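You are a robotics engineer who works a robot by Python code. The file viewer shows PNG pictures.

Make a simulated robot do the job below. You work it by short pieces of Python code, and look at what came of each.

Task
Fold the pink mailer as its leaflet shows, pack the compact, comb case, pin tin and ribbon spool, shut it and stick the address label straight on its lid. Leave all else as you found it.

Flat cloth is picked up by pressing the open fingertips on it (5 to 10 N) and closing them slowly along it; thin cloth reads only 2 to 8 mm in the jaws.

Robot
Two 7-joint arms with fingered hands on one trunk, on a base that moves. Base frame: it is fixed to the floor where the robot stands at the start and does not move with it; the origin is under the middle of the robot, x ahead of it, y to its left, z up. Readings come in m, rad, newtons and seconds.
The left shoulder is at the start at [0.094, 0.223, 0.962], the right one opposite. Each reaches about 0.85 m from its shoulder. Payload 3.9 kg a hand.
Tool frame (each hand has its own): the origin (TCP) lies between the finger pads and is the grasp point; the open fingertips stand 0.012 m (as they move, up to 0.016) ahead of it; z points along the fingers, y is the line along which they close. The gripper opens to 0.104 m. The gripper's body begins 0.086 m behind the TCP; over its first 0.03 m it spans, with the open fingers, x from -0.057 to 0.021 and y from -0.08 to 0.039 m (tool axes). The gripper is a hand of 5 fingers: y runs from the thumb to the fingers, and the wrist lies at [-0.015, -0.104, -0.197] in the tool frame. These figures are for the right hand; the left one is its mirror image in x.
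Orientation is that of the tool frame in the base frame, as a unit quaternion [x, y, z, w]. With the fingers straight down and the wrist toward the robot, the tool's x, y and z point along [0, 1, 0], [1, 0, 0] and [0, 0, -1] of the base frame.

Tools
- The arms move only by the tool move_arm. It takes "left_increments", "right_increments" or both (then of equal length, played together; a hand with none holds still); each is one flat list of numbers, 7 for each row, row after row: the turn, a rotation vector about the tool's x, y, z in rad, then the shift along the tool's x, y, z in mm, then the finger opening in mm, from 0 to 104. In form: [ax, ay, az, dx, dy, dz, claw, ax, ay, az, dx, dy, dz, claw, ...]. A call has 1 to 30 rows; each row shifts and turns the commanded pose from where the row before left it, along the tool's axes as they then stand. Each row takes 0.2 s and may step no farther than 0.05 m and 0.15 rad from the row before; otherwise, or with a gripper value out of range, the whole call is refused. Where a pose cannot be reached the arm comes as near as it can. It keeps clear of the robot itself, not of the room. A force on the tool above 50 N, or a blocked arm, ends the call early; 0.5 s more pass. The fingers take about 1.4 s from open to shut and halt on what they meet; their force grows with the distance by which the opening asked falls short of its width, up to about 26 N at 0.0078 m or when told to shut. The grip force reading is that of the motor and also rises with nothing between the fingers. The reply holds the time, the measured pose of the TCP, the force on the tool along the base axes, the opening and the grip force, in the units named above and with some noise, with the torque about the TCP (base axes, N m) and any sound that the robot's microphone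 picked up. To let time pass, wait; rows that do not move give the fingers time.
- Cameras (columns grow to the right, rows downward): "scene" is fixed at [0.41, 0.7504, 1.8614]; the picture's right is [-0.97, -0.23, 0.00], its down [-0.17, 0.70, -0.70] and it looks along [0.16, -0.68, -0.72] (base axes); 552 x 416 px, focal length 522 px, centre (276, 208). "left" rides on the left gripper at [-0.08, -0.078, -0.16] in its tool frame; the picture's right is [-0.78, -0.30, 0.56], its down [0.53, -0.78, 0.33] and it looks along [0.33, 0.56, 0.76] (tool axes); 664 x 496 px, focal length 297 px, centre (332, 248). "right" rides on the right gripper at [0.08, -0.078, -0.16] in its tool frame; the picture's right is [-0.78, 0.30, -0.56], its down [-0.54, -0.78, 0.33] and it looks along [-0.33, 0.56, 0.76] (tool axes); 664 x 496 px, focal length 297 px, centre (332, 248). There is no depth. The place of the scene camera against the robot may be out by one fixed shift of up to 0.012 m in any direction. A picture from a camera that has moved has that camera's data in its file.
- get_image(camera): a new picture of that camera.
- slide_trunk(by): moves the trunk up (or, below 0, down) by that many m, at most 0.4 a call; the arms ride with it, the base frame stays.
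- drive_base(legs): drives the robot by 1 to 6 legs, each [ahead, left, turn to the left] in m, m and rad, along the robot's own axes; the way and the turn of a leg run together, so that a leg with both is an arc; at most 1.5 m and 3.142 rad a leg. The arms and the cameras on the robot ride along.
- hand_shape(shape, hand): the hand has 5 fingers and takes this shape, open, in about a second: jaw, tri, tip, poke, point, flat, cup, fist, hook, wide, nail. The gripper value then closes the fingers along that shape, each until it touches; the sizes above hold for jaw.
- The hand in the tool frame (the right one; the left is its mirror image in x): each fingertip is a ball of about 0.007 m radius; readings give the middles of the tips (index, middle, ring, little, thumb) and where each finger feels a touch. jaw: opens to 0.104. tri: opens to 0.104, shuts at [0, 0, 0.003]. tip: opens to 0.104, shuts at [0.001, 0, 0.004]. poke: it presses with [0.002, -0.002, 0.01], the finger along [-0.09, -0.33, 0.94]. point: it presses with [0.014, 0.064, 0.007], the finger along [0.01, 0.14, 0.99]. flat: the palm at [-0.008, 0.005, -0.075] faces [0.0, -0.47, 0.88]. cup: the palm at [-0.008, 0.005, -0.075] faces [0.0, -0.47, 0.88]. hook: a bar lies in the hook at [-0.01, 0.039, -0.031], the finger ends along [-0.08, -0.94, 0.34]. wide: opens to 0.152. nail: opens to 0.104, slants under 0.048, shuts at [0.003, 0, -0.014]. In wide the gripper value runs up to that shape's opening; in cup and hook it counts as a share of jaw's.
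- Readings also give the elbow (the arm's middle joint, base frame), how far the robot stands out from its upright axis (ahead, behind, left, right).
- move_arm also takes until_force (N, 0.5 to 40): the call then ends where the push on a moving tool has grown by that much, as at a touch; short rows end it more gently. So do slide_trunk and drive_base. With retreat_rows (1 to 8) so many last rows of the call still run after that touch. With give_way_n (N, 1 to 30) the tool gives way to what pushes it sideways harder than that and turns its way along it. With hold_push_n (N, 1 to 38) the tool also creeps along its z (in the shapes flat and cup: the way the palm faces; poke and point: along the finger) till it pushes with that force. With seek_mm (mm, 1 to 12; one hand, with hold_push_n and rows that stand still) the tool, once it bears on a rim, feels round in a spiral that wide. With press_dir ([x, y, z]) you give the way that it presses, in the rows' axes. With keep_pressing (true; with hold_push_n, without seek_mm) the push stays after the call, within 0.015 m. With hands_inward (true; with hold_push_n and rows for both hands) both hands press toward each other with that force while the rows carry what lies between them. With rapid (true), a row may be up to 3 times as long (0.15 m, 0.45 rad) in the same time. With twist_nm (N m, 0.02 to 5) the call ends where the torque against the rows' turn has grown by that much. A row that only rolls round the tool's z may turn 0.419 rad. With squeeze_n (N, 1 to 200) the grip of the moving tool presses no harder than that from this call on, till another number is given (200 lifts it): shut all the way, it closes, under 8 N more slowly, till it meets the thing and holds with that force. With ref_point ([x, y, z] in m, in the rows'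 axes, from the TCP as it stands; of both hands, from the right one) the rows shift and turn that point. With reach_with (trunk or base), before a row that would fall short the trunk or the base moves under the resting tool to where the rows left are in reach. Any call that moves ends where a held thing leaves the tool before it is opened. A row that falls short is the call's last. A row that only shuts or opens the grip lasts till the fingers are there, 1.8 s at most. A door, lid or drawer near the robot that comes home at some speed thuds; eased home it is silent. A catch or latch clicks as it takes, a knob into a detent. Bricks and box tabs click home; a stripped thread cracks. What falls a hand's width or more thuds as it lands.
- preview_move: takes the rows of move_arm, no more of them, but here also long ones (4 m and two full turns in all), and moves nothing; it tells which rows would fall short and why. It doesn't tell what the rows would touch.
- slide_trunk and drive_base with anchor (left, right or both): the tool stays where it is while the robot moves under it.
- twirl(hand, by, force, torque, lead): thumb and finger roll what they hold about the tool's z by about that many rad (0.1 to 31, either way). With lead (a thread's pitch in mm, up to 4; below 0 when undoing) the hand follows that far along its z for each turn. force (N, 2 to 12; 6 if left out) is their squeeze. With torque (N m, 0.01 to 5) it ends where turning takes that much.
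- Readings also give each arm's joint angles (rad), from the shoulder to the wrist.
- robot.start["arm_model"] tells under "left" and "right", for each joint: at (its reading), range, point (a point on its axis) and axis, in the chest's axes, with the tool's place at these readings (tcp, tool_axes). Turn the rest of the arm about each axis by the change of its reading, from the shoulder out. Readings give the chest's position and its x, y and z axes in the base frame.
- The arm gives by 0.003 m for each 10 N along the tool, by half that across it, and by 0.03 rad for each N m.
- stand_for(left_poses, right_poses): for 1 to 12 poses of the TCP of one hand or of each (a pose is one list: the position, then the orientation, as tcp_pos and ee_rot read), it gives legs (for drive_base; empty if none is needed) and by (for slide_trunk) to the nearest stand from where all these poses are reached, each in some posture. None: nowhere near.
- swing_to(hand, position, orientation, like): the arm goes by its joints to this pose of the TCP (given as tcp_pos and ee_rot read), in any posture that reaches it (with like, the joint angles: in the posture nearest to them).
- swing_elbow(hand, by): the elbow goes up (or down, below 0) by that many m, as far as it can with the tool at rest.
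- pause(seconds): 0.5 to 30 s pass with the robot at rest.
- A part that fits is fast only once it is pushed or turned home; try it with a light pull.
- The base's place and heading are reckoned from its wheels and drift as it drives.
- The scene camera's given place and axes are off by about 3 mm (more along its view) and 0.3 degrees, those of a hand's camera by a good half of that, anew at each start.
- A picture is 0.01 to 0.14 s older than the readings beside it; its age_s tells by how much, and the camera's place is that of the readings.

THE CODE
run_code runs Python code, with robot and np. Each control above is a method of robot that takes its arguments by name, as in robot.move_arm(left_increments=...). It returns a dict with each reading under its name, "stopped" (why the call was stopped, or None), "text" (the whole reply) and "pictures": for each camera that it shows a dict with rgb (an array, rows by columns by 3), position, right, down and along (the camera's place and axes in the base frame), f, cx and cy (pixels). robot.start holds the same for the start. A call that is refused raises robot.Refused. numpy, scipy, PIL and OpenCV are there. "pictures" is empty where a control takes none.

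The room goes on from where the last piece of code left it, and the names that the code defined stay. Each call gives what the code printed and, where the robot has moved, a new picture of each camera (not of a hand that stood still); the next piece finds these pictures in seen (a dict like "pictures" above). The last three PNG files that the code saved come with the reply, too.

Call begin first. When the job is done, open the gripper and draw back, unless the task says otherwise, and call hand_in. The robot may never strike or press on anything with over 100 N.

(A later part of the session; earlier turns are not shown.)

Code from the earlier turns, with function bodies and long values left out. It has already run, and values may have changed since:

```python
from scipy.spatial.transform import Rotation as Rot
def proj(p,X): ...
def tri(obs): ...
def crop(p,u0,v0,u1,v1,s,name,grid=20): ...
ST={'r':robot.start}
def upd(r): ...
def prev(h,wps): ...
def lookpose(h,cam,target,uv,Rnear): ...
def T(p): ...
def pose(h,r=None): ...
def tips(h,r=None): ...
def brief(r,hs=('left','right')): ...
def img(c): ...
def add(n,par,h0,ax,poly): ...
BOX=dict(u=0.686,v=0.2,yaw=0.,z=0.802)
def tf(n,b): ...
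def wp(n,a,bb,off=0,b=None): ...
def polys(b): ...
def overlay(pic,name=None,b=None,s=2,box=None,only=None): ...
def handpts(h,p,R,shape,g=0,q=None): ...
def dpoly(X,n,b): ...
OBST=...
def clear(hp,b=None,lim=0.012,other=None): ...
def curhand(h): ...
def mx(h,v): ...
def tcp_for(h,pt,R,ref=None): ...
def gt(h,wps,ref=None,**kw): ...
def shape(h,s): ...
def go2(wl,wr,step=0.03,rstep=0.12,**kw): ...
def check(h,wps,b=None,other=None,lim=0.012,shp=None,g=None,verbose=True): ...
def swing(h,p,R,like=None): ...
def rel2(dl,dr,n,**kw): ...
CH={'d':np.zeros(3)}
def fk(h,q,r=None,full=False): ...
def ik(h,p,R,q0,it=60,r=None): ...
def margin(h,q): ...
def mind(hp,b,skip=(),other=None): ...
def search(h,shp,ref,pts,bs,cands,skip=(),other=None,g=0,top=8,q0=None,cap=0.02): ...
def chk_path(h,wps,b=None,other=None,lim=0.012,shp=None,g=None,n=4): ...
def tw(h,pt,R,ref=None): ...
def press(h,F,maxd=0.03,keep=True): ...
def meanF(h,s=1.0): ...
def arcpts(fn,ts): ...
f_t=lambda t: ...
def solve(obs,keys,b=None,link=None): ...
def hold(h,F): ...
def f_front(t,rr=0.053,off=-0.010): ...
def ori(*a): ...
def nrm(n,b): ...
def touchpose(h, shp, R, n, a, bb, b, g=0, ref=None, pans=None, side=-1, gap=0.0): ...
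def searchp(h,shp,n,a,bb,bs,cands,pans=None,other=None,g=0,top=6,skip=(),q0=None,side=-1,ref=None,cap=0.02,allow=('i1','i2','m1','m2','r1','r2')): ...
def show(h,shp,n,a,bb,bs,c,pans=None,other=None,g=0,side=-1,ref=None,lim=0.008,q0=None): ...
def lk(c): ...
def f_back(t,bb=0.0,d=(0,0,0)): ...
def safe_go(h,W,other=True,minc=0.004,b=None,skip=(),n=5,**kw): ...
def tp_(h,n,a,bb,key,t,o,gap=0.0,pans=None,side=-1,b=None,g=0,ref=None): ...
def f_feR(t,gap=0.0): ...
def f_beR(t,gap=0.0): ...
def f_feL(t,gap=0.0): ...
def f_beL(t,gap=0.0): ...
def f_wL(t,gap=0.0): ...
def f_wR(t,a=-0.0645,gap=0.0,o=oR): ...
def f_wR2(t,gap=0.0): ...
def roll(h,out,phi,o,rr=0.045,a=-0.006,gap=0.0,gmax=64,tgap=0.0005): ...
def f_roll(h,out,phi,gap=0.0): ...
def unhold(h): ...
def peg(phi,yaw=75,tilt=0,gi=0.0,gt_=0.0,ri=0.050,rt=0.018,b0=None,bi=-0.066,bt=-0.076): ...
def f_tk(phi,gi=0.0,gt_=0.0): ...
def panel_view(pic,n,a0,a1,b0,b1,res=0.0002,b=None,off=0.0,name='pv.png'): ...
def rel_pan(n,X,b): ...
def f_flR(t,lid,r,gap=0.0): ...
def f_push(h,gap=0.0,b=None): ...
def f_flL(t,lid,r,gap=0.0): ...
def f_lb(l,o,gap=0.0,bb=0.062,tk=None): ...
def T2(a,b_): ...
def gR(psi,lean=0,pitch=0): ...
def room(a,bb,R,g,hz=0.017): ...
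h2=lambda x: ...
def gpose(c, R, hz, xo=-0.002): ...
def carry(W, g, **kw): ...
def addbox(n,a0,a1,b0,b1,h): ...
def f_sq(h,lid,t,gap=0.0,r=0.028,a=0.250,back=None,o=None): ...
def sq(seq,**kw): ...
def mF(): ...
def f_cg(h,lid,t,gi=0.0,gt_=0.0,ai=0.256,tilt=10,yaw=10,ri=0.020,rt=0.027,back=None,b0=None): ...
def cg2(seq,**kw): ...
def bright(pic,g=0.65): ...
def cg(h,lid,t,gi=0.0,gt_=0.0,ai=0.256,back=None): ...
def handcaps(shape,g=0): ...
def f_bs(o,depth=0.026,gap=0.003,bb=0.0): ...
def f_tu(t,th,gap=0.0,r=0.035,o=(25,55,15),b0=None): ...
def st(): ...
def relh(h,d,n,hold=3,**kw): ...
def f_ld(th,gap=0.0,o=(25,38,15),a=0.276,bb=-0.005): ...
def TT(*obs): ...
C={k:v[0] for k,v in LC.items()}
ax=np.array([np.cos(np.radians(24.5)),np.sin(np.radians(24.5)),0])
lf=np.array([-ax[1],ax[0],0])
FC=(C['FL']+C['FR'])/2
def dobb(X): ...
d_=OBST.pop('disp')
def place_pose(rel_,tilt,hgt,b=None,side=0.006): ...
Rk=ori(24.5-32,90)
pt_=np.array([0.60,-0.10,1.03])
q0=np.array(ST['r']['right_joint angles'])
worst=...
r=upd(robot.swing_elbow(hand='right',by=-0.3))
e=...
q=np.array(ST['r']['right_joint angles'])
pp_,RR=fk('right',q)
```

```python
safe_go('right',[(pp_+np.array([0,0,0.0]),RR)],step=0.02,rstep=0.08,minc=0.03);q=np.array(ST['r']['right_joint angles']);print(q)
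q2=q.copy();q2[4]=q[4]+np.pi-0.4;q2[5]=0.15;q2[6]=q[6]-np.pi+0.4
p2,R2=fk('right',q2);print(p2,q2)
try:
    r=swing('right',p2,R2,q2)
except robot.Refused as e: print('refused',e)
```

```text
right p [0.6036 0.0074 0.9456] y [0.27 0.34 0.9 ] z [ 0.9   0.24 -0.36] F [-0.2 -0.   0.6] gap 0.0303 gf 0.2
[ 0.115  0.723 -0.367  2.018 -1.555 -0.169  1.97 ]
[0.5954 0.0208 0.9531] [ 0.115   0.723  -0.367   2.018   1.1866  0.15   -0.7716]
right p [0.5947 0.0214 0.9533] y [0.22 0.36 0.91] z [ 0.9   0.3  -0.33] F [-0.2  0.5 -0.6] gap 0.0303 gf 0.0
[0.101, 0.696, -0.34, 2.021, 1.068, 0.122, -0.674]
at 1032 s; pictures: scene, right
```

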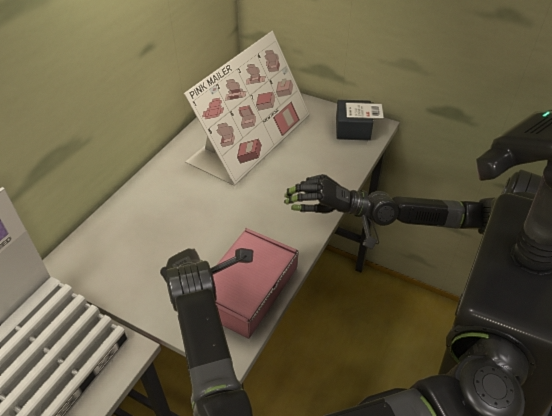

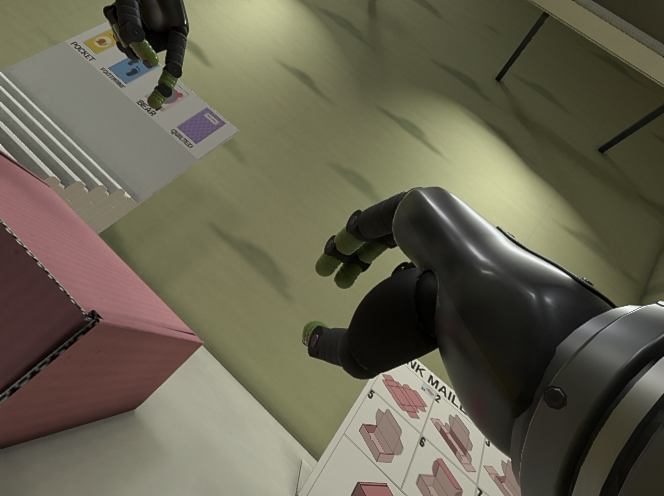

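```python
from PIL import Image
p=img('scene'); Image.fromarray(p['rgb']).resize((1104,832),Image.LANCZOS).save('s.png')
p=img('right'); Image.fromarray(p['rgb']).resize((1328,992),Image.LANCZOS).save('r.png')
p=img('left'); Image.fromarray(p['rgb']).resize((1328,992),Image.LANCZOS).save('l.png')
```

```text
at 1032 s; pictures: s.png, r.png, l.png
```

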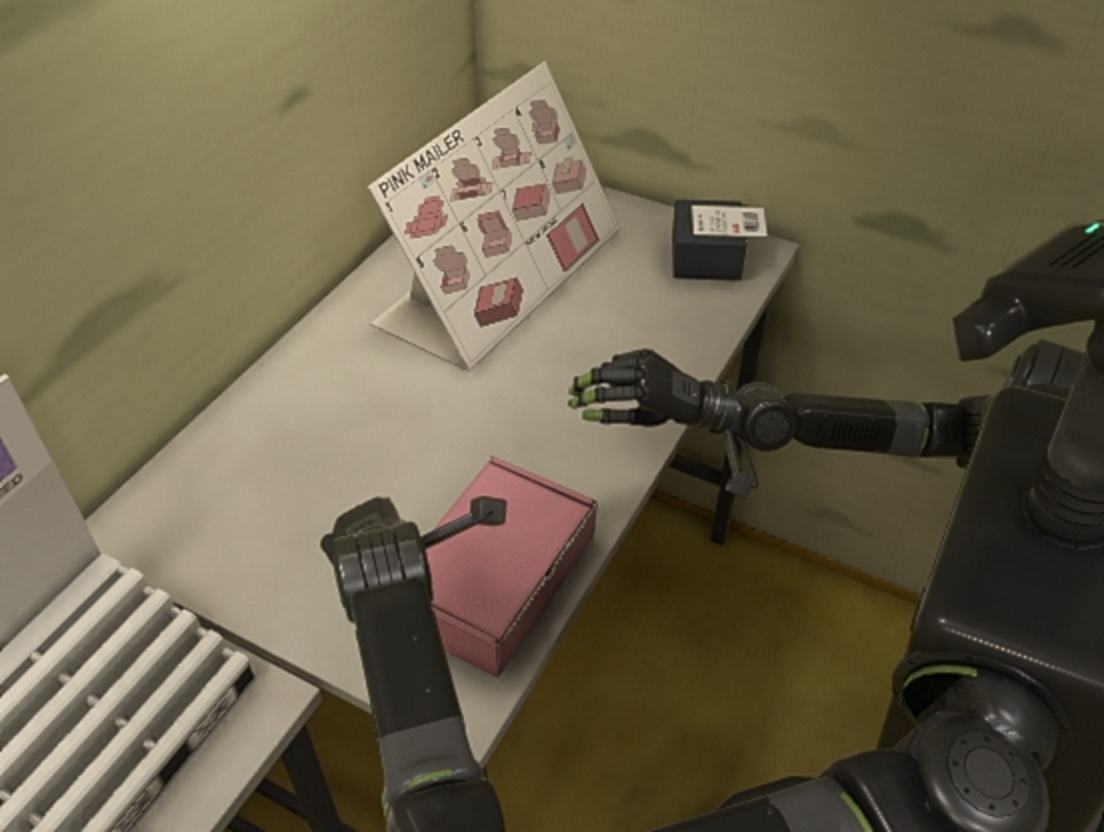

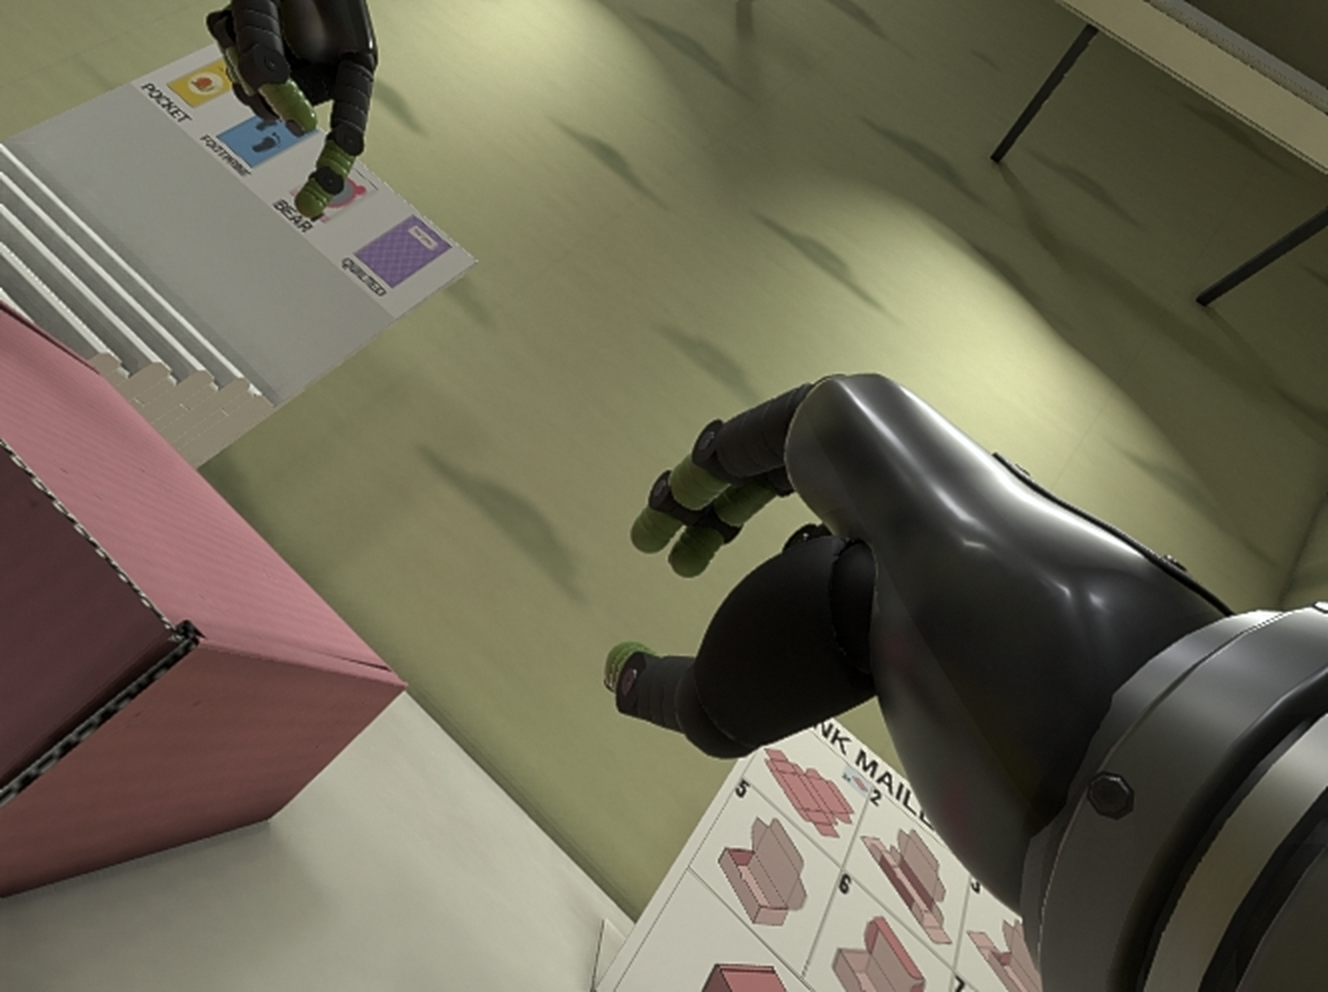

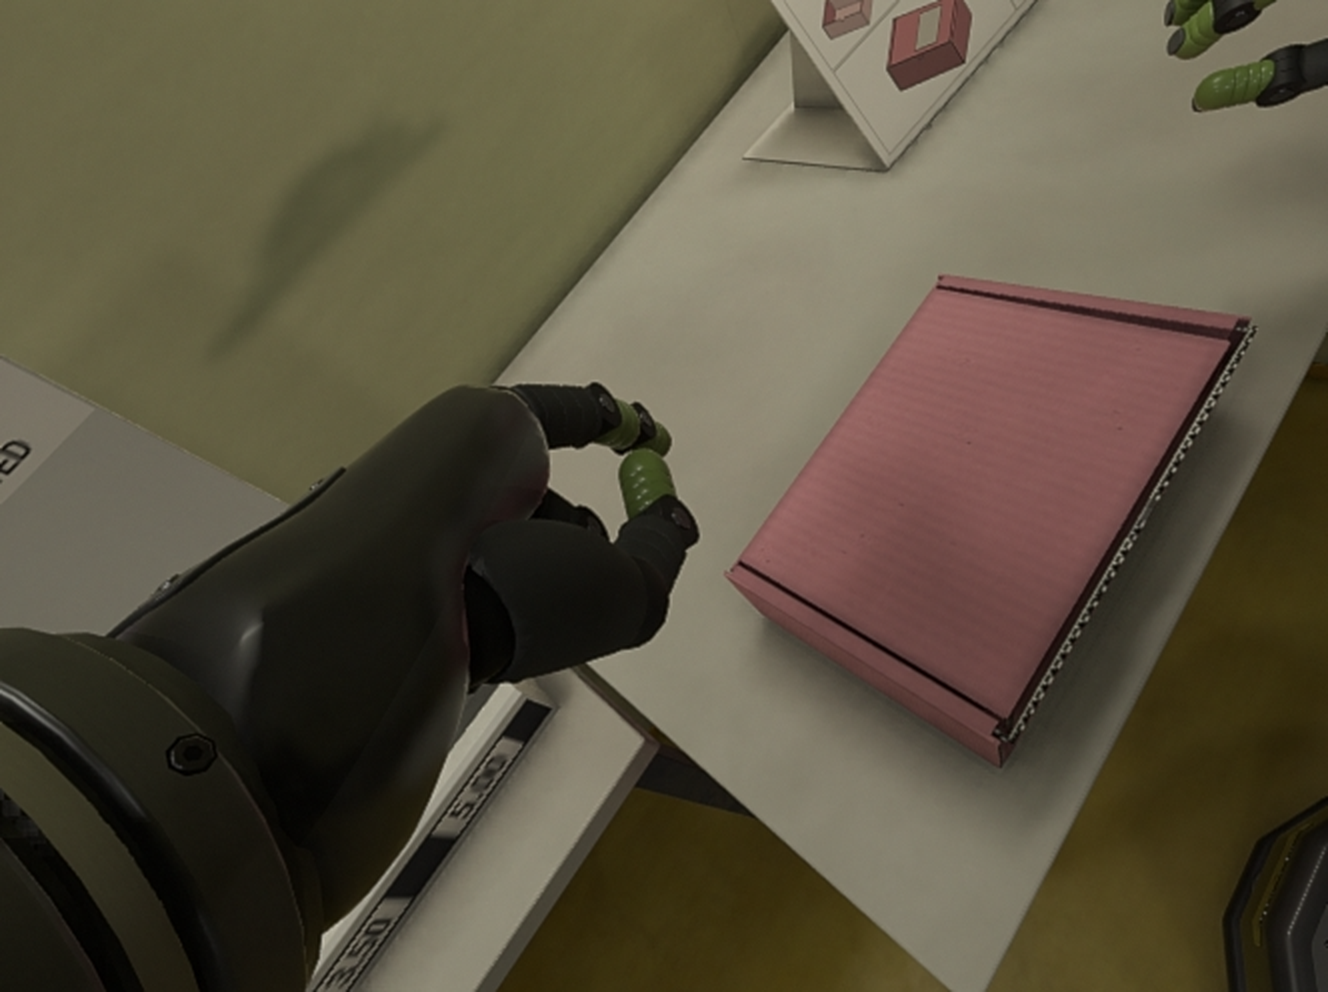

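```python
print(T(ST['r']['right_elbow']),T(ST['r']['left_elbow']))
ST['pre_drive']=ST['r']
L0=img('left');S0=img('scene')
r=upd(robot.drive_base(legs=[[0,-0.22,0]]));brief(r);print(r['stopped'],r['robot x, y, heading'],r['stands out'],T(r['right_elbow']))
```

```text
[ 0.1353 -0.2317  0.8929] [0.3336 0.6625 1.1888]
left p [0.6335 0.134  0.9955] y [ 0.83 -0.55  0.1 ] z [-0.02 -0.2  -0.98] F [ 1.1 -0.7 -0.6] gap 0.0 gf 0.0
right p [ 0.5939 -0.1962  0.9518] y [0.22 0.36 0.91] z [ 0.9   0.3  -0.33] F [ 0.1 -0.6  0.2] gap 0.0303 gf 0.1
None [0.0763, -0.0396, -0.258] [0.607, 0.388, 0.536, 0.508] [ 0.1366 -0.448   0.8908]
at 1034 s; pictures: scene, right, left
```

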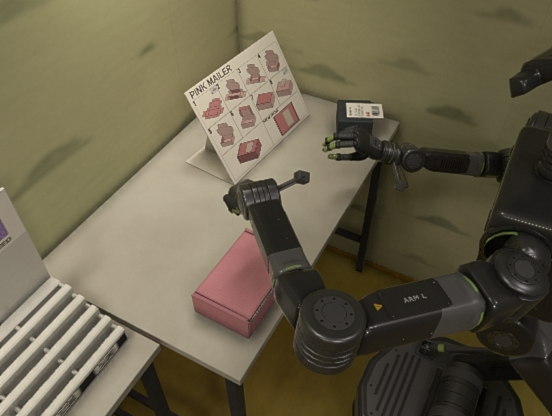

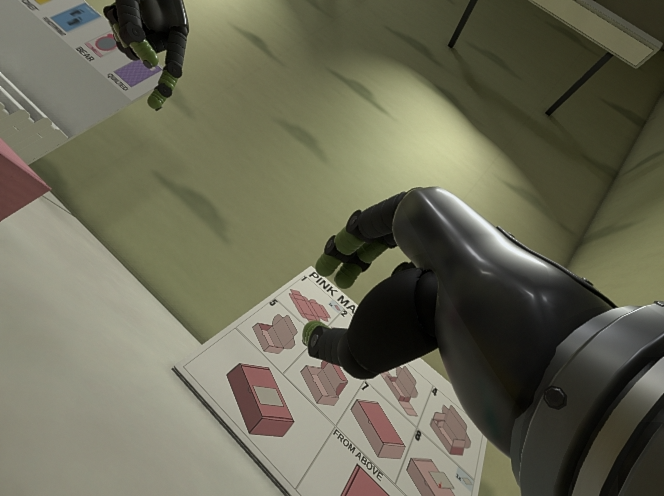

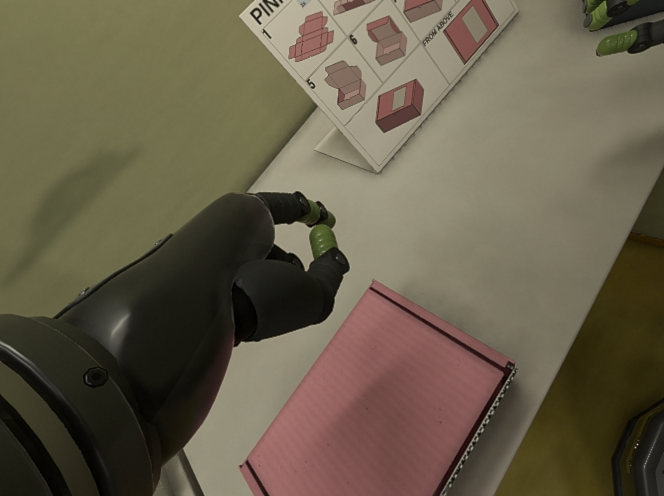

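```python
print(CH)
Pk=FC+ax*0.011+lf*0.006-Rk.apply([0,0,0.0035]);print(Pk,Rk.as_matrix().round(2))
pre=Pk-ax*0.06
p,R=pose('right');q=np.array(ST['r']['right_joint angles'])
W=[(np.array([0.50,-0.30,0.94]),R*Rot.from_rotvec((R.inv()*Rk).as_rotvec()*0.5)),(np.array([0.49,-0.45,0.90]),Rk),(pre,Rk),(Pk,Rk)]
for w in W:
    p1,R1=w;rv=(R.inv()*R1).as_rotvec()
    for t in np.linspace(0,1,6)[1:]:
        pp=p+(p1-p)*t;RR=R*Rot.from_rotvec(rv*t);q,e=ik('right',pp,RR,q)
        hp=handpts('right',pp,RR,'tri',30,q)
    print(pp.round(3),q.round(2),round(e,4),mind(hp,BOX),fk('right',q,full=True)[2][3].round(3), 'disp',(dobb(hp[1])-hp[2]).min().round(4))
    p,R=p1,R1
prev('right',W)
for c in handcaps('tri',30): print(c)
```

```text
{'d': array([0., 0., 0.])}
[ 0.5636 -0.5398  0.8791] [[ 0.13  0.    0.99]
 [ 0.99 -0.   -0.13]
 [ 0.    1.   -0.  ]]
[ 0.5  -0.3   0.94] [-0.39  0.81 -0.16  2.1   1.    0.69 -0.6 ] 0.0 (np.float64(0.10938328887683224), 'wall/fore') [ 0.025 -0.478  0.933] disp 0.1774
[ 0.49 -0.45  0.9 ] [-0.4   0.78 -0.08  1.72  0.98  1.09 -0.31] 0.0 (np.float64(0.06502566541587851), 'disp/t2') [ 0.022 -0.472  0.928] disp 0.0704
[ 0.509 -0.565  0.879] [-0.23  0.89 -0.12  1.3   0.95  1.2   0.03] 0.0 (np.float64(0.010407664649494872), 'wall/wrist') [ 0.066 -0.496  0.942] disp 0.0646
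[ 0.564 -0.54   0.879] [-0.03  0.83 -0.21  1.25  0.9   1.11 -0.01] 0.0004 (np.float64(-0.008), 'disp/t2') [ 0.105 -0.481  0.921] disp 0.0144
every row is in reach
right fingertips at the last pose, as now bent (base frame): [[0.419, -0.656, 0.902], [0.413, -0.673, 0.902], [0.351, -0.665, 0.873], [0.341, -0.673, 0.872], [0.415, -0.664, 0.857]]
('palm', (-15, -55, -135), (8, 24, -80), 17)
('palm', (-25, -55, -135), (-44, 16, -88), 17)
('palm', (-15, -55, -135), (-11, 26, -80), 17)
('wrist', (-15, -60, -138), (-15, -104, -197), 38)
('wrist', (-45, -104, -197), (15, -104, -197), 48)
('cam', (80, -78, -160), (80, -85, -175), 24)
('cam', (20, -80, -165), (80, -80, -165), 8)
('i0', (8, 24, -80), (9, 38.24099906213645, -37.44230769230769), 9.5)
('i1', (9, 38.24099906213645, -37.44230769230769), (9, 29.989414453497986, -13.576923076923077), 8)
('i2', (9, 29.989414453497986, -13.576923076923077), (9, 22.0, 4), 7)
('m0', (-11, 26, -80), (-8, 38.24099906213645, -37.44230769230769), 9.5)
('m1', (-8, 38.24099906213645, -37.44230769230769), (-8, 29.989414453497986, -13.576923076923077), 8)
('m2', (-8, 29.989414453497986, -13.576923076923077), (-8, 22.0, 4), 7)
('t0', (8, -25, -98), (3, -34.64019426028711, -54), 15)
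('t1', (3, -34.64019426028711, -54), (1, -28.065893538196427, -20), 10)
('t2', (1, -28.065893538196427, -20), (0, -22.0, 3), 8)
('r0', (-28, 22, -83), (-25, 26, -36), 9.5)
('r1', (-25, 26, -36), (-25, 0, -36), 8)
('r2', (-25, 0, -36), (-25, -7, -53), 7)
('l0', (-44, 16, -88), (-38, 26, -36), 9.5)
('l1', (-38, 26, -36), (-38, 0, -36), 8)
('l2', (-38, 0, -36), (-38, -7, -53), 7)
at 1034 s; pictures: scene
```

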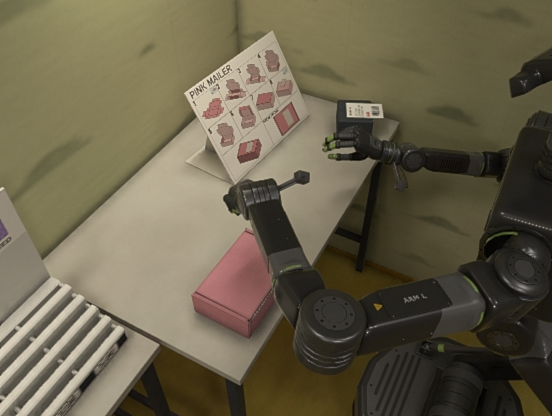

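```python
p,R=pose('right')
W=[(np.array([0.51,-0.30,0.94]),R*Rot.from_rotvec((R.inv()*Rk).as_rotvec()*0.5)),(np.array([0.48,-0.43,0.91]),Rk)]
r=safe_go('right',W,minc=0.02,step=0.02);print(r['right_joint angles'],T(r['right_elbow']),r['stands out'])
Ra=img('right');Image.fromarray(Ra['rgb']).resize((1328,992),Image.LANCZOS).save('r.png')
```

```text
right p [ 0.4799 -0.4299  0.9116] y [-0.  0.  1.] z [ 0.99 -0.13  0.  ] F [-0.5  0.1 -0.8] gap 0.0303 gf 0.1
[-0.447, 0.757, -0.049, 1.82, 0.97, 1.047, -0.374] [ 0.0087 -0.4671  0.9273] [0.606, 0.388, 0.536, 0.521]
at 1038 s; pictures: scene, right, r.png
```

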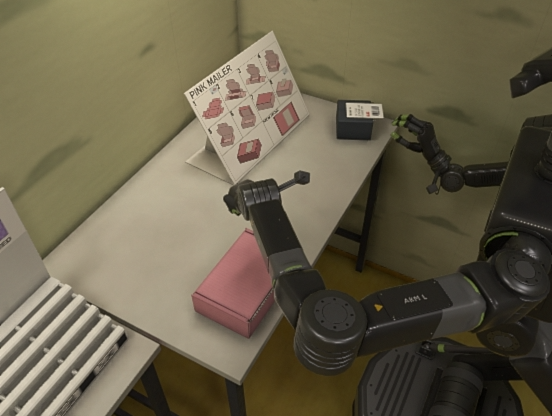

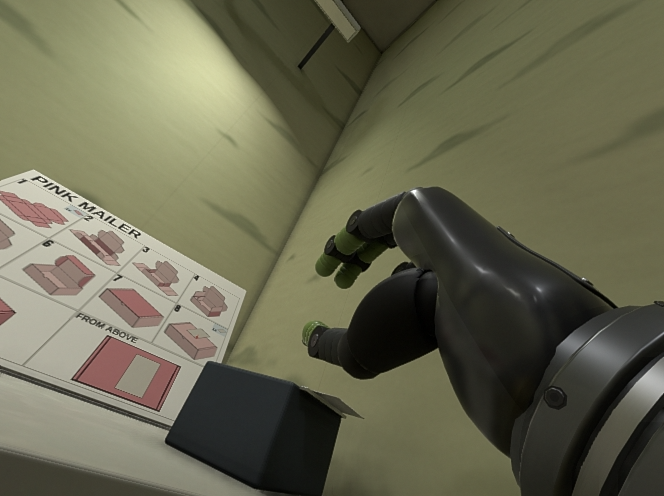

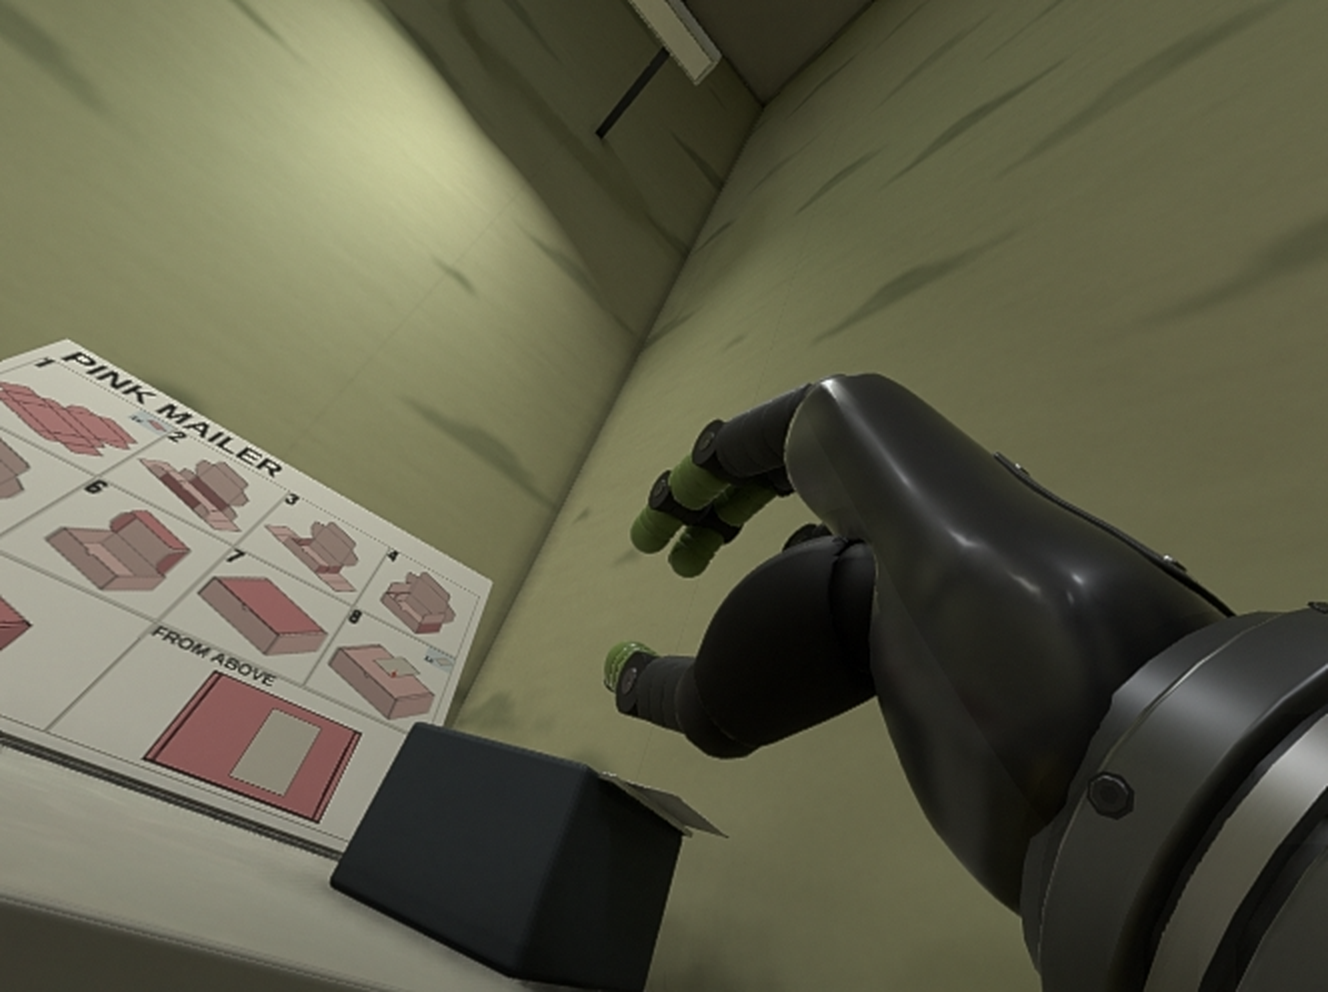

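```python
print(proj(Ra,[C['FL'],C['FR']]))
crop(Ra,280,370,380,430,10,'c.png',10)
pL,RL=pose('left');qL=np.array(ST['r']['left_joint angles'])
res=[]
o=handpts('right',Pk,Rk,'tri',30,np.array([-0.03,0.83,-0.21,1.25,0.9,1.11,-0.01]))
tgt=np.array([0.57,-0.53,0.88])
for cam in ([0.56,-0.2,1.05],[0.56,-0.25,1.05],[0.6,-0.25,1.0],[0.55,-0.3,1.05],[0.55,-0.3,1.12],[0.6,-0.2,0.98],[0.5,-0.25,1.05]):
  for uv in ((450,150),(520,250),(400,100),(500,100)):
    for yaw in(-90,-60,-30):
      for pit in (20,50):
        try: p_,R_=lookpose('left',np.array(cam),tgt,uv,ori(yaw,pit))
        except Exception as e: print(e);break
        q,e=ik('left',p_,R_,qL,it=100)
        if e<0.003:
            md=mind(handpts('left',p_,R_,'point',0,q),BOX,(),o)
            if md[0]>0.04: res.append((round(margin('left',q),2),cam,uv,yaw,pit,p_.round(3),q.round(2),md,round((RL.inv()*R_).magnitude(),2)))
res.sort(key=lambda x:-x[0])
for x in res[:25]: print(x)
```

```text
[[336.1015 397.1681]
 [362.2951 418.0611]]
(np.float64(0.18), [0.5, -0.25, 1.05], (520, 250), -30, 20, array([ 0.627, -0.346,  0.937]), array([ 1.4 , -0.22, -1.63,  0.93,  0.67, -0.22,  1.18]), (np.float64(0.10221110852129255), 'disp/i2'), 0.55)
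(np.float64(0.16), [0.5, -0.25, 1.05], (500, 100), -30, 20, array([ 0.616, -0.299,  0.901]), array([ 1.59, -0.24, -1.82,  0.94,  1.38, -0.49,  0.6 ]), (np.float64(0.08640336032904995), 'disp/i2'), 0.27)
(np.float64(0.13), [0.5, -0.25, 1.05], (520, 250), -30, 50, array([ 0.635, -0.355,  0.956]), array([ 1.5 , -0.27, -1.76,  0.85,  0.85, -0.07,  0.98]), (np.float64(0.11674448196521826), 'disp/i2'), 0.63)
(np.float64(0.12), [0.5, -0.25, 1.05], (450, 150), -30, 20, array([ 0.6  , -0.327,  0.901]), array([ 1.5 , -0.28, -1.71,  0.83,  1.67, -0.45,  0.19]), (np.float64(0.06281729886789883), 'disp/i2'), 0.4)
(np.float64(0.12), [0.5, -0.25, 1.05], (500, 100), -60, 20, array([ 0.639, -0.308,  0.926]), array([ 1.63, -0.28, -1.84,  0.87,  1.4 , -0.43,  0.36]), (np.float64(0.08956369052613769), 'disp/i2'), 0.49)
(np.float64(0.12), [0.5, -0.25, 1.05], (500, 100), -30, 50, array([ 0.639, -0.308,  0.926]), array([ 1.63, -0.28, -1.84,  0.87,  1.4 , -0.43,  0.36]), (np.float64(0.0895887831641228), 'disp/i2'), 0.49)
(np.float64(0.11), [0.56, -0.2, 1.05], (520, 250), -30, 20, array([ 0.658, -0.321,  0.932]), array([ 1.26, -0.29, -1.19,  0.58,  1.97, -0.46, -0.5 ]), (np.float64(0.10932015167845067), 'leaflet/palm'), 0.64)
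(np.float64(0.11), [0.56, -0.2, 1.05], (500, 100), -30, 20, array([ 0.654, -0.277,  0.897]), array([ 1.44, -0.29, -1.5 ,  0.53,  1.9 , -0.67, -0.36]), (np.float64(0.10280006966173139), 'disp/i2'), 0.43)
(np.float64(0.1), [0.5, -0.25, 1.05], (500, 100), -60, 50, array([ 0.648, -0.315,  0.941]), array([ 1.65, -0.31, -1.86,  0.84,  1.43, -0.39,  0.23]), (np.float64(0.09506870223579393), 'disp/i2'), 0.62)
(np.float64(0.09), [0.5, -0.25, 1.05], (520, 250), -60, 20, array([ 0.637, -0.362,  0.969]), array([ 1.59, -0.31, -1.91,  0.79,  0.98,  0.04,  0.9 ]), (np.float64(0.12735952399272052), 'disp/i2'), 0.72)
(np.float64(0.08), [0.5, -0.25, 1.05], (450, 150), -30, 50, array([ 0.617, -0.333,  0.918]), array([ 1.51, -0.32, -1.68,  0.74,  1.73, -0.46, -0.1 ]), (np.float64(0.06884128191144166), 'disp/i2'), 0.53)
(np.float64(0.07), [0.5, -0.25, 1.05], (450, 150), -60, 20, array([ 0.621, -0.335,  0.922]), array([ 1.51, -0.33, -1.67,  0.72,  1.73, -0.46, -0.17]), (np.float64(0.07099783145912389), 'disp/i2'), 0.57)
(np.float64(0.07), [0.5, -0.25, 1.05], (400, 100), -30, 20, array([ 0.583, -0.312,  0.885]), array([ 1.48, -0.34, -1.65,  0.7 ,  1.78, -0.7 , -0.06]), (np.float64(0.05945530963752863), 'disp/i2'), 0.46)
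(np.float64(0.07), [0.5, -0.25, 1.05], (500, 100), -90, 20, array([ 0.654, -0.322,  0.955]), array([ 1.68, -0.33, -1.88,  0.81,  1.45, -0.35,  0.12]), (np.float64(0.10137351697427538), 'disp/i2'), 0.73)
(np.float64(0.07), [0.5, -0.25, 1.05], (500, 100), -90, 50, array([ 0.656, -0.323,  0.958]), array([ 1.68, -0.33, -1.88,  0.81,  1.46, -0.35,  0.1 ]), (np.float64(0.10293866116386037), 'disp/i2'), 0.76)
(np.float64(0.05), [0.5, -0.25, 1.05], (450, 150), -60, 50, array([ 0.627, -0.339,  0.931]), array([ 1.52, -0.35, -1.65,  0.69,  1.75, -0.47, -0.29]), (np.float64(0.07559218494550486), 'disp/i2'), 0.65)
(np.float64(0.05), [0.5, -0.25, 1.05], (520, 250), -60, 50, array([ 0.638, -0.368,  0.978]), array([ 1.64, -0.35, -2.02,  0.75,  1.04,  0.13,  0.88]), (np.float64(0.13484966025421513), 'disp/i2'), 0.79)
(np.float64(0.03), [0.56, -0.2, 1.05], (500, 100), -60, 20, array([ 0.677, -0.288,  0.921]), array([ 1.46, -0.37, -1.41,  0.39,  1.93, -0.66, -0.7 ]), (np.float64(0.10175397622563155), 'leaflet/palm'), 0.59)
(np.float64(0.02), [0.56, -0.2, 1.05], (500, 100), -60, 50, array([ 0.689, -0.298,  0.941]), array([ 1.51, -0.38, -1.57,  0.38,  2.17, -0.59, -0.94]), (np.float64(0.10167528253305176), 'leaflet/l0'), 0.75)
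(np.float64(0.02), [0.5, -0.25, 1.05], (450, 150), -90, 20, array([ 0.635, -0.346,  0.946]), array([ 1.53, -0.38, -1.61,  0.64,  1.75, -0.48, -0.48]), (np.float64(0.08474979552721949), 'disp/i2'), 0.8)
(np.float64(0.02), [0.5, -0.25, 1.05], (450, 150), -90, 50, array([ 0.634, -0.345,  0.944]), array([ 1.54, -0.38, -1.63,  0.65,  1.78, -0.47, -0.47]), (np.float64(0.08361367531910423), 'disp/i2'), 0.78)
(np.float64(0.02), [0.5, -0.25, 1.05], (520, 250), -90, 20, array([ 0.635, -0.382,  1.   ]), array([ 1.62, -0.38, -1.9 ,  0.66,  0.34,  0.21,  1.25]), (np.float64(0.14869705946440953), 'disp/t1'), 0.99)
(np.float64(0.02), [0.5, -0.25, 1.05], (520, 250), -90, 50, array([ 0.635, -0.381,  0.998]), array([ 1.63, -0.38, -1.93,  0.67,  0.45,  0.21,  1.19]), (np.float64(0.14789528585474626), 'disp/t1'), 0.97)
(np.float64(0.02), [0.5, -0.25, 1.05], (400, 100), -60, 20, array([ 0.606, -0.316,  0.9  ]), array([ 1.49, -0.38, -1.57,  0.63,  1.68, -0.72, -0.26]), (np.float64(0.058813904200560714), 'disp/i2'), 0.59)
(np.float64(0.02), [0.5, -0.25, 1.05], (400, 100), -30, 50, array([ 0.605, -0.315,  0.899]), array([ 1.49, -0.38, -1.57,  0.62,  1.68, -0.73, -0.25]), (np.float64(0.05878391658851819), 'disp/i2'), 0.59)
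at 1038 s; pictures: c.png
```

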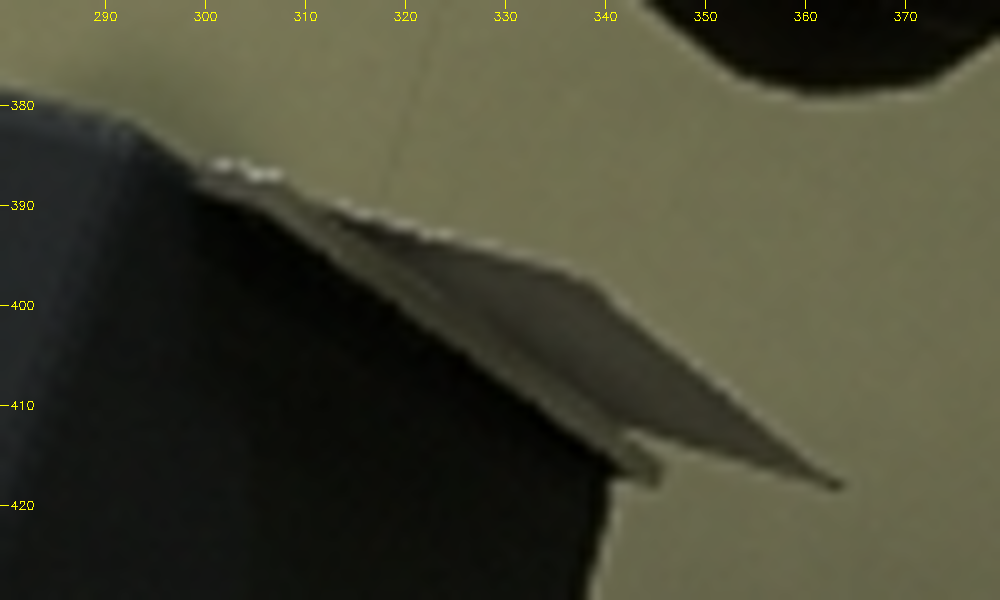

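```python
p_,R_=lookpose('left',np.array([0.5,-0.23,1.06]),tgt,(510,200),ori(-30,20));print(p_)
r=safe_go('left',[(np.array([0.62,-0.1,1.0]),RL),(p_,R_)],minc=0.03,step=0.025);print(r['left_joint angles']);brief(r)
La=img('left');Image.fromarray(La['rgb']).resize((1328,992),Image.LANCZOS).save('l.png')
print(proj(La,[C[k] for k in('FL','FR','BL','BR')]))
```

```text
[ 0.6199 -0.3147  0.9314]
left p [ 0.6203 -0.3175  0.9331] y [ 0.67 -0.61  0.42] z [ 0.05 -0.53 -0.85] F [ 0.5 -0.7  0.6] gap 0.0 gf 0.1
[1.473, -0.14, -1.642, 1.054, 1.033, -0.349, 0.834]
left p [ 0.6203 -0.3175  0.9331] y [ 0.67 -0.61  0.42] z [ 0.05 -0.53 -0.85] F [ 0.5 -0.7  0.6] gap 0.0 gf 0.1
right p [ 0.4817 -0.432   0.9125] y [-0.  0.  1.] z [ 0.99 -0.13  0.  ] F [-0.8 -0.   0.3] gap 0.0303 gf 0.1
[[539.513  209.3503]
 [518.2923 175.2769]
 [415.7359 230.2805]
 [416.0828 196.7076]]
at 1043 s; pictures: scene, right, left, l.png
```

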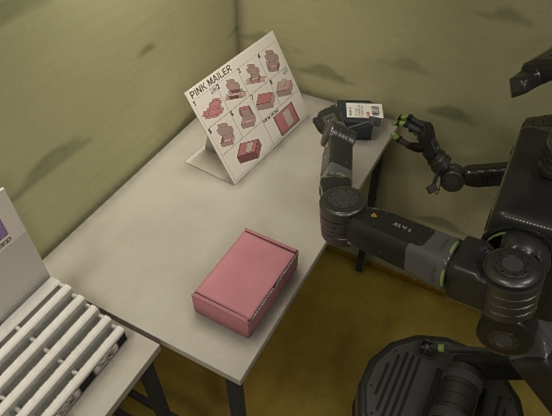

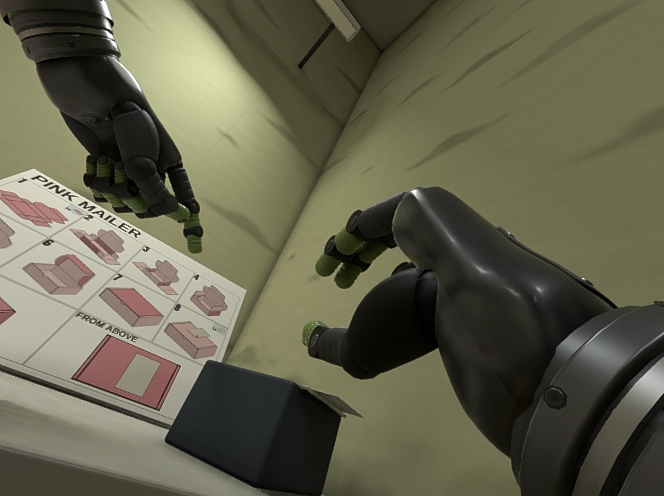

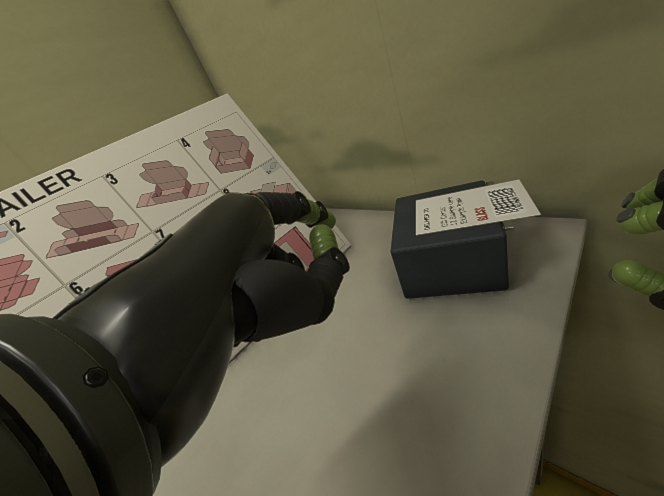

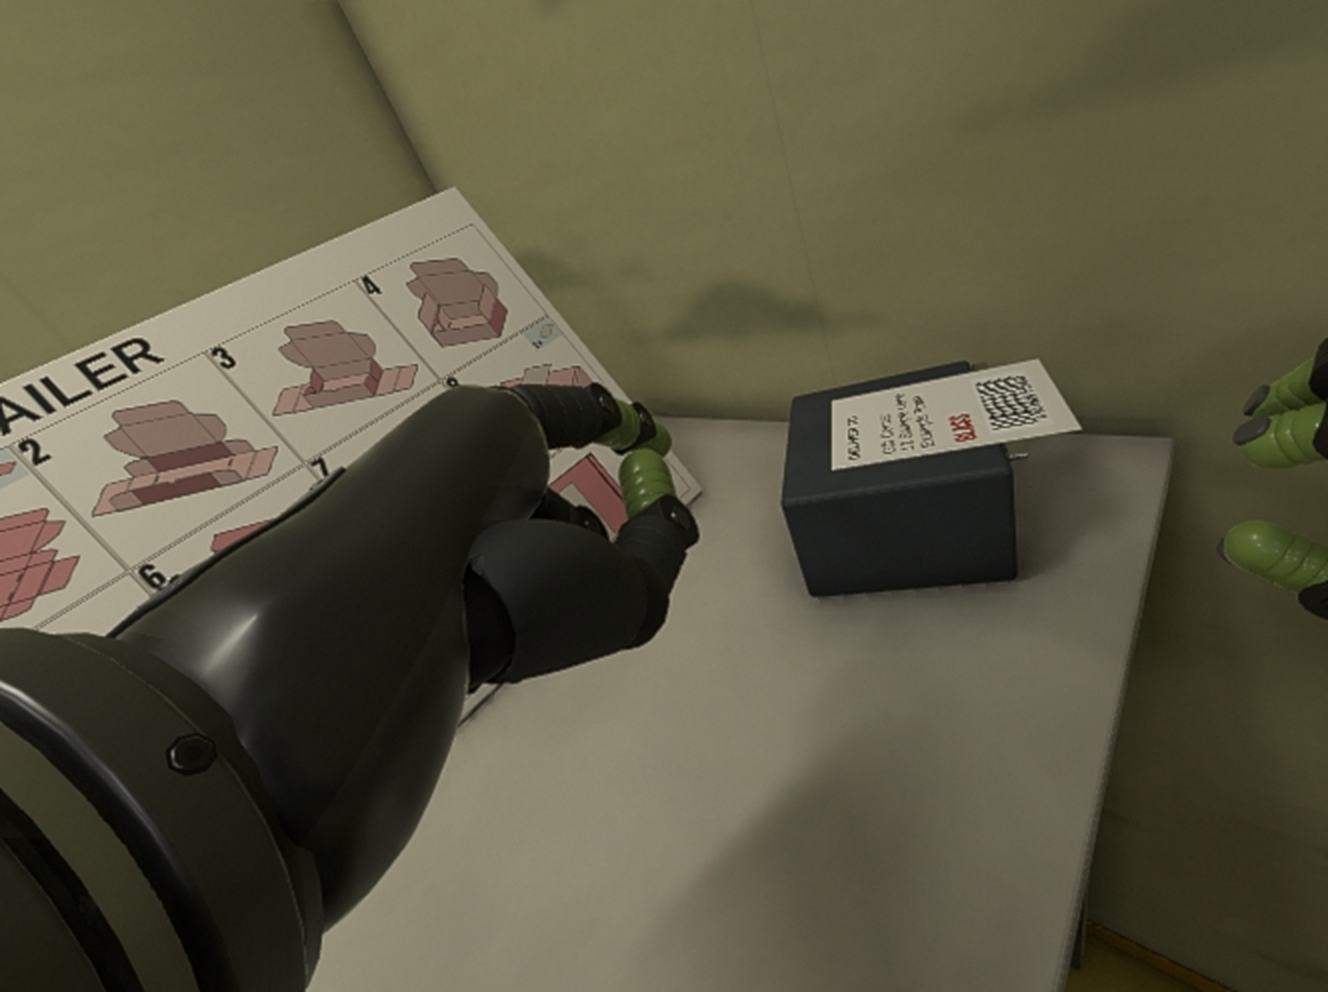

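```python
Ra2=img('right')
print(tri([(La,541,214.5),(Ra2,338.3,397.2)]),tri([(La,519.5,179.5),(Ra2,364,418.3)]))
print(proj(La,tips('right')))
zt=Rk.apply([0,0,1])
r=safe_go('right',[(np.array([0.49,-0.50,0.89]),Rk),(Pk-zt*0.05,Rk)],minc=0.015,step=0.015,hold=2);print(r['right_joint angles'],T(r['right_elbow']),r['stands out'])
Rb=img('right');Lb=img('left')
print(proj(Rb,[C['FL'],C['FR']]),proj(Lb,[C[k] for k in('FL','FR','BL','BR')]),proj(Lb,tips('right')),proj(Rb,tips('right')))
crop(Rb,240,220,400,360,7,'c.png',10);crop(Lb,480,130,664,290,6,'d.png',10)
```

```text
(array([ 0.5415, -0.5126,  0.8768]), [array([ 1.1, -1.1]), array([-1.4,  0.7])]) (array([ 0.5724, -0.5804,  0.8769]), [array([ 0.7, -0.7]), array([-0.9,  0.5])])
[[636.6861 219.2567]
 [642.1645 200.2795]
 [809.5865 242.2959]
 [828.2273 234.3464]
 [627.4173 270.7873]]
right p [ 0.5123 -0.5321  0.8778] y [-0.  0.  1.] z [ 0.99 -0.13  0.  ] F [ 0.1  0.3 -0.6] gap 0.0303 gf 0.0
   left_mean force: [0.19, -0.1, 0.11] | right_mean force: [-0.07, -0.07, 0.14]
[-0.258, 0.846, -0.101, 1.415, 0.937, 1.148, -0.072] [ 0.0593 -0.4877  0.93  ] [0.598, 0.388, 0.282, 0.56]
[[280.9826 297.6352]
 [322.4297 341.9745]] [[539.6159 209.4169]
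 [518.3339 175.3145]
 [415.7659 230.368 ]
 [416.0808 196.7614]] [[580.0785 185.2273]
 [585.506  174.0441]
 [683.2778 197.7815]
 [695.5895 193.1741]
 [579.1142 222.8879]] [[322.4694 272.3005]
 [342.6778 284.6597]
 [419.1875 318.5613]
 [441.9875 329.2307]
 [310.1926 337.7364]]
at 1046 s; pictures: scene, right, c.png, d.png
```

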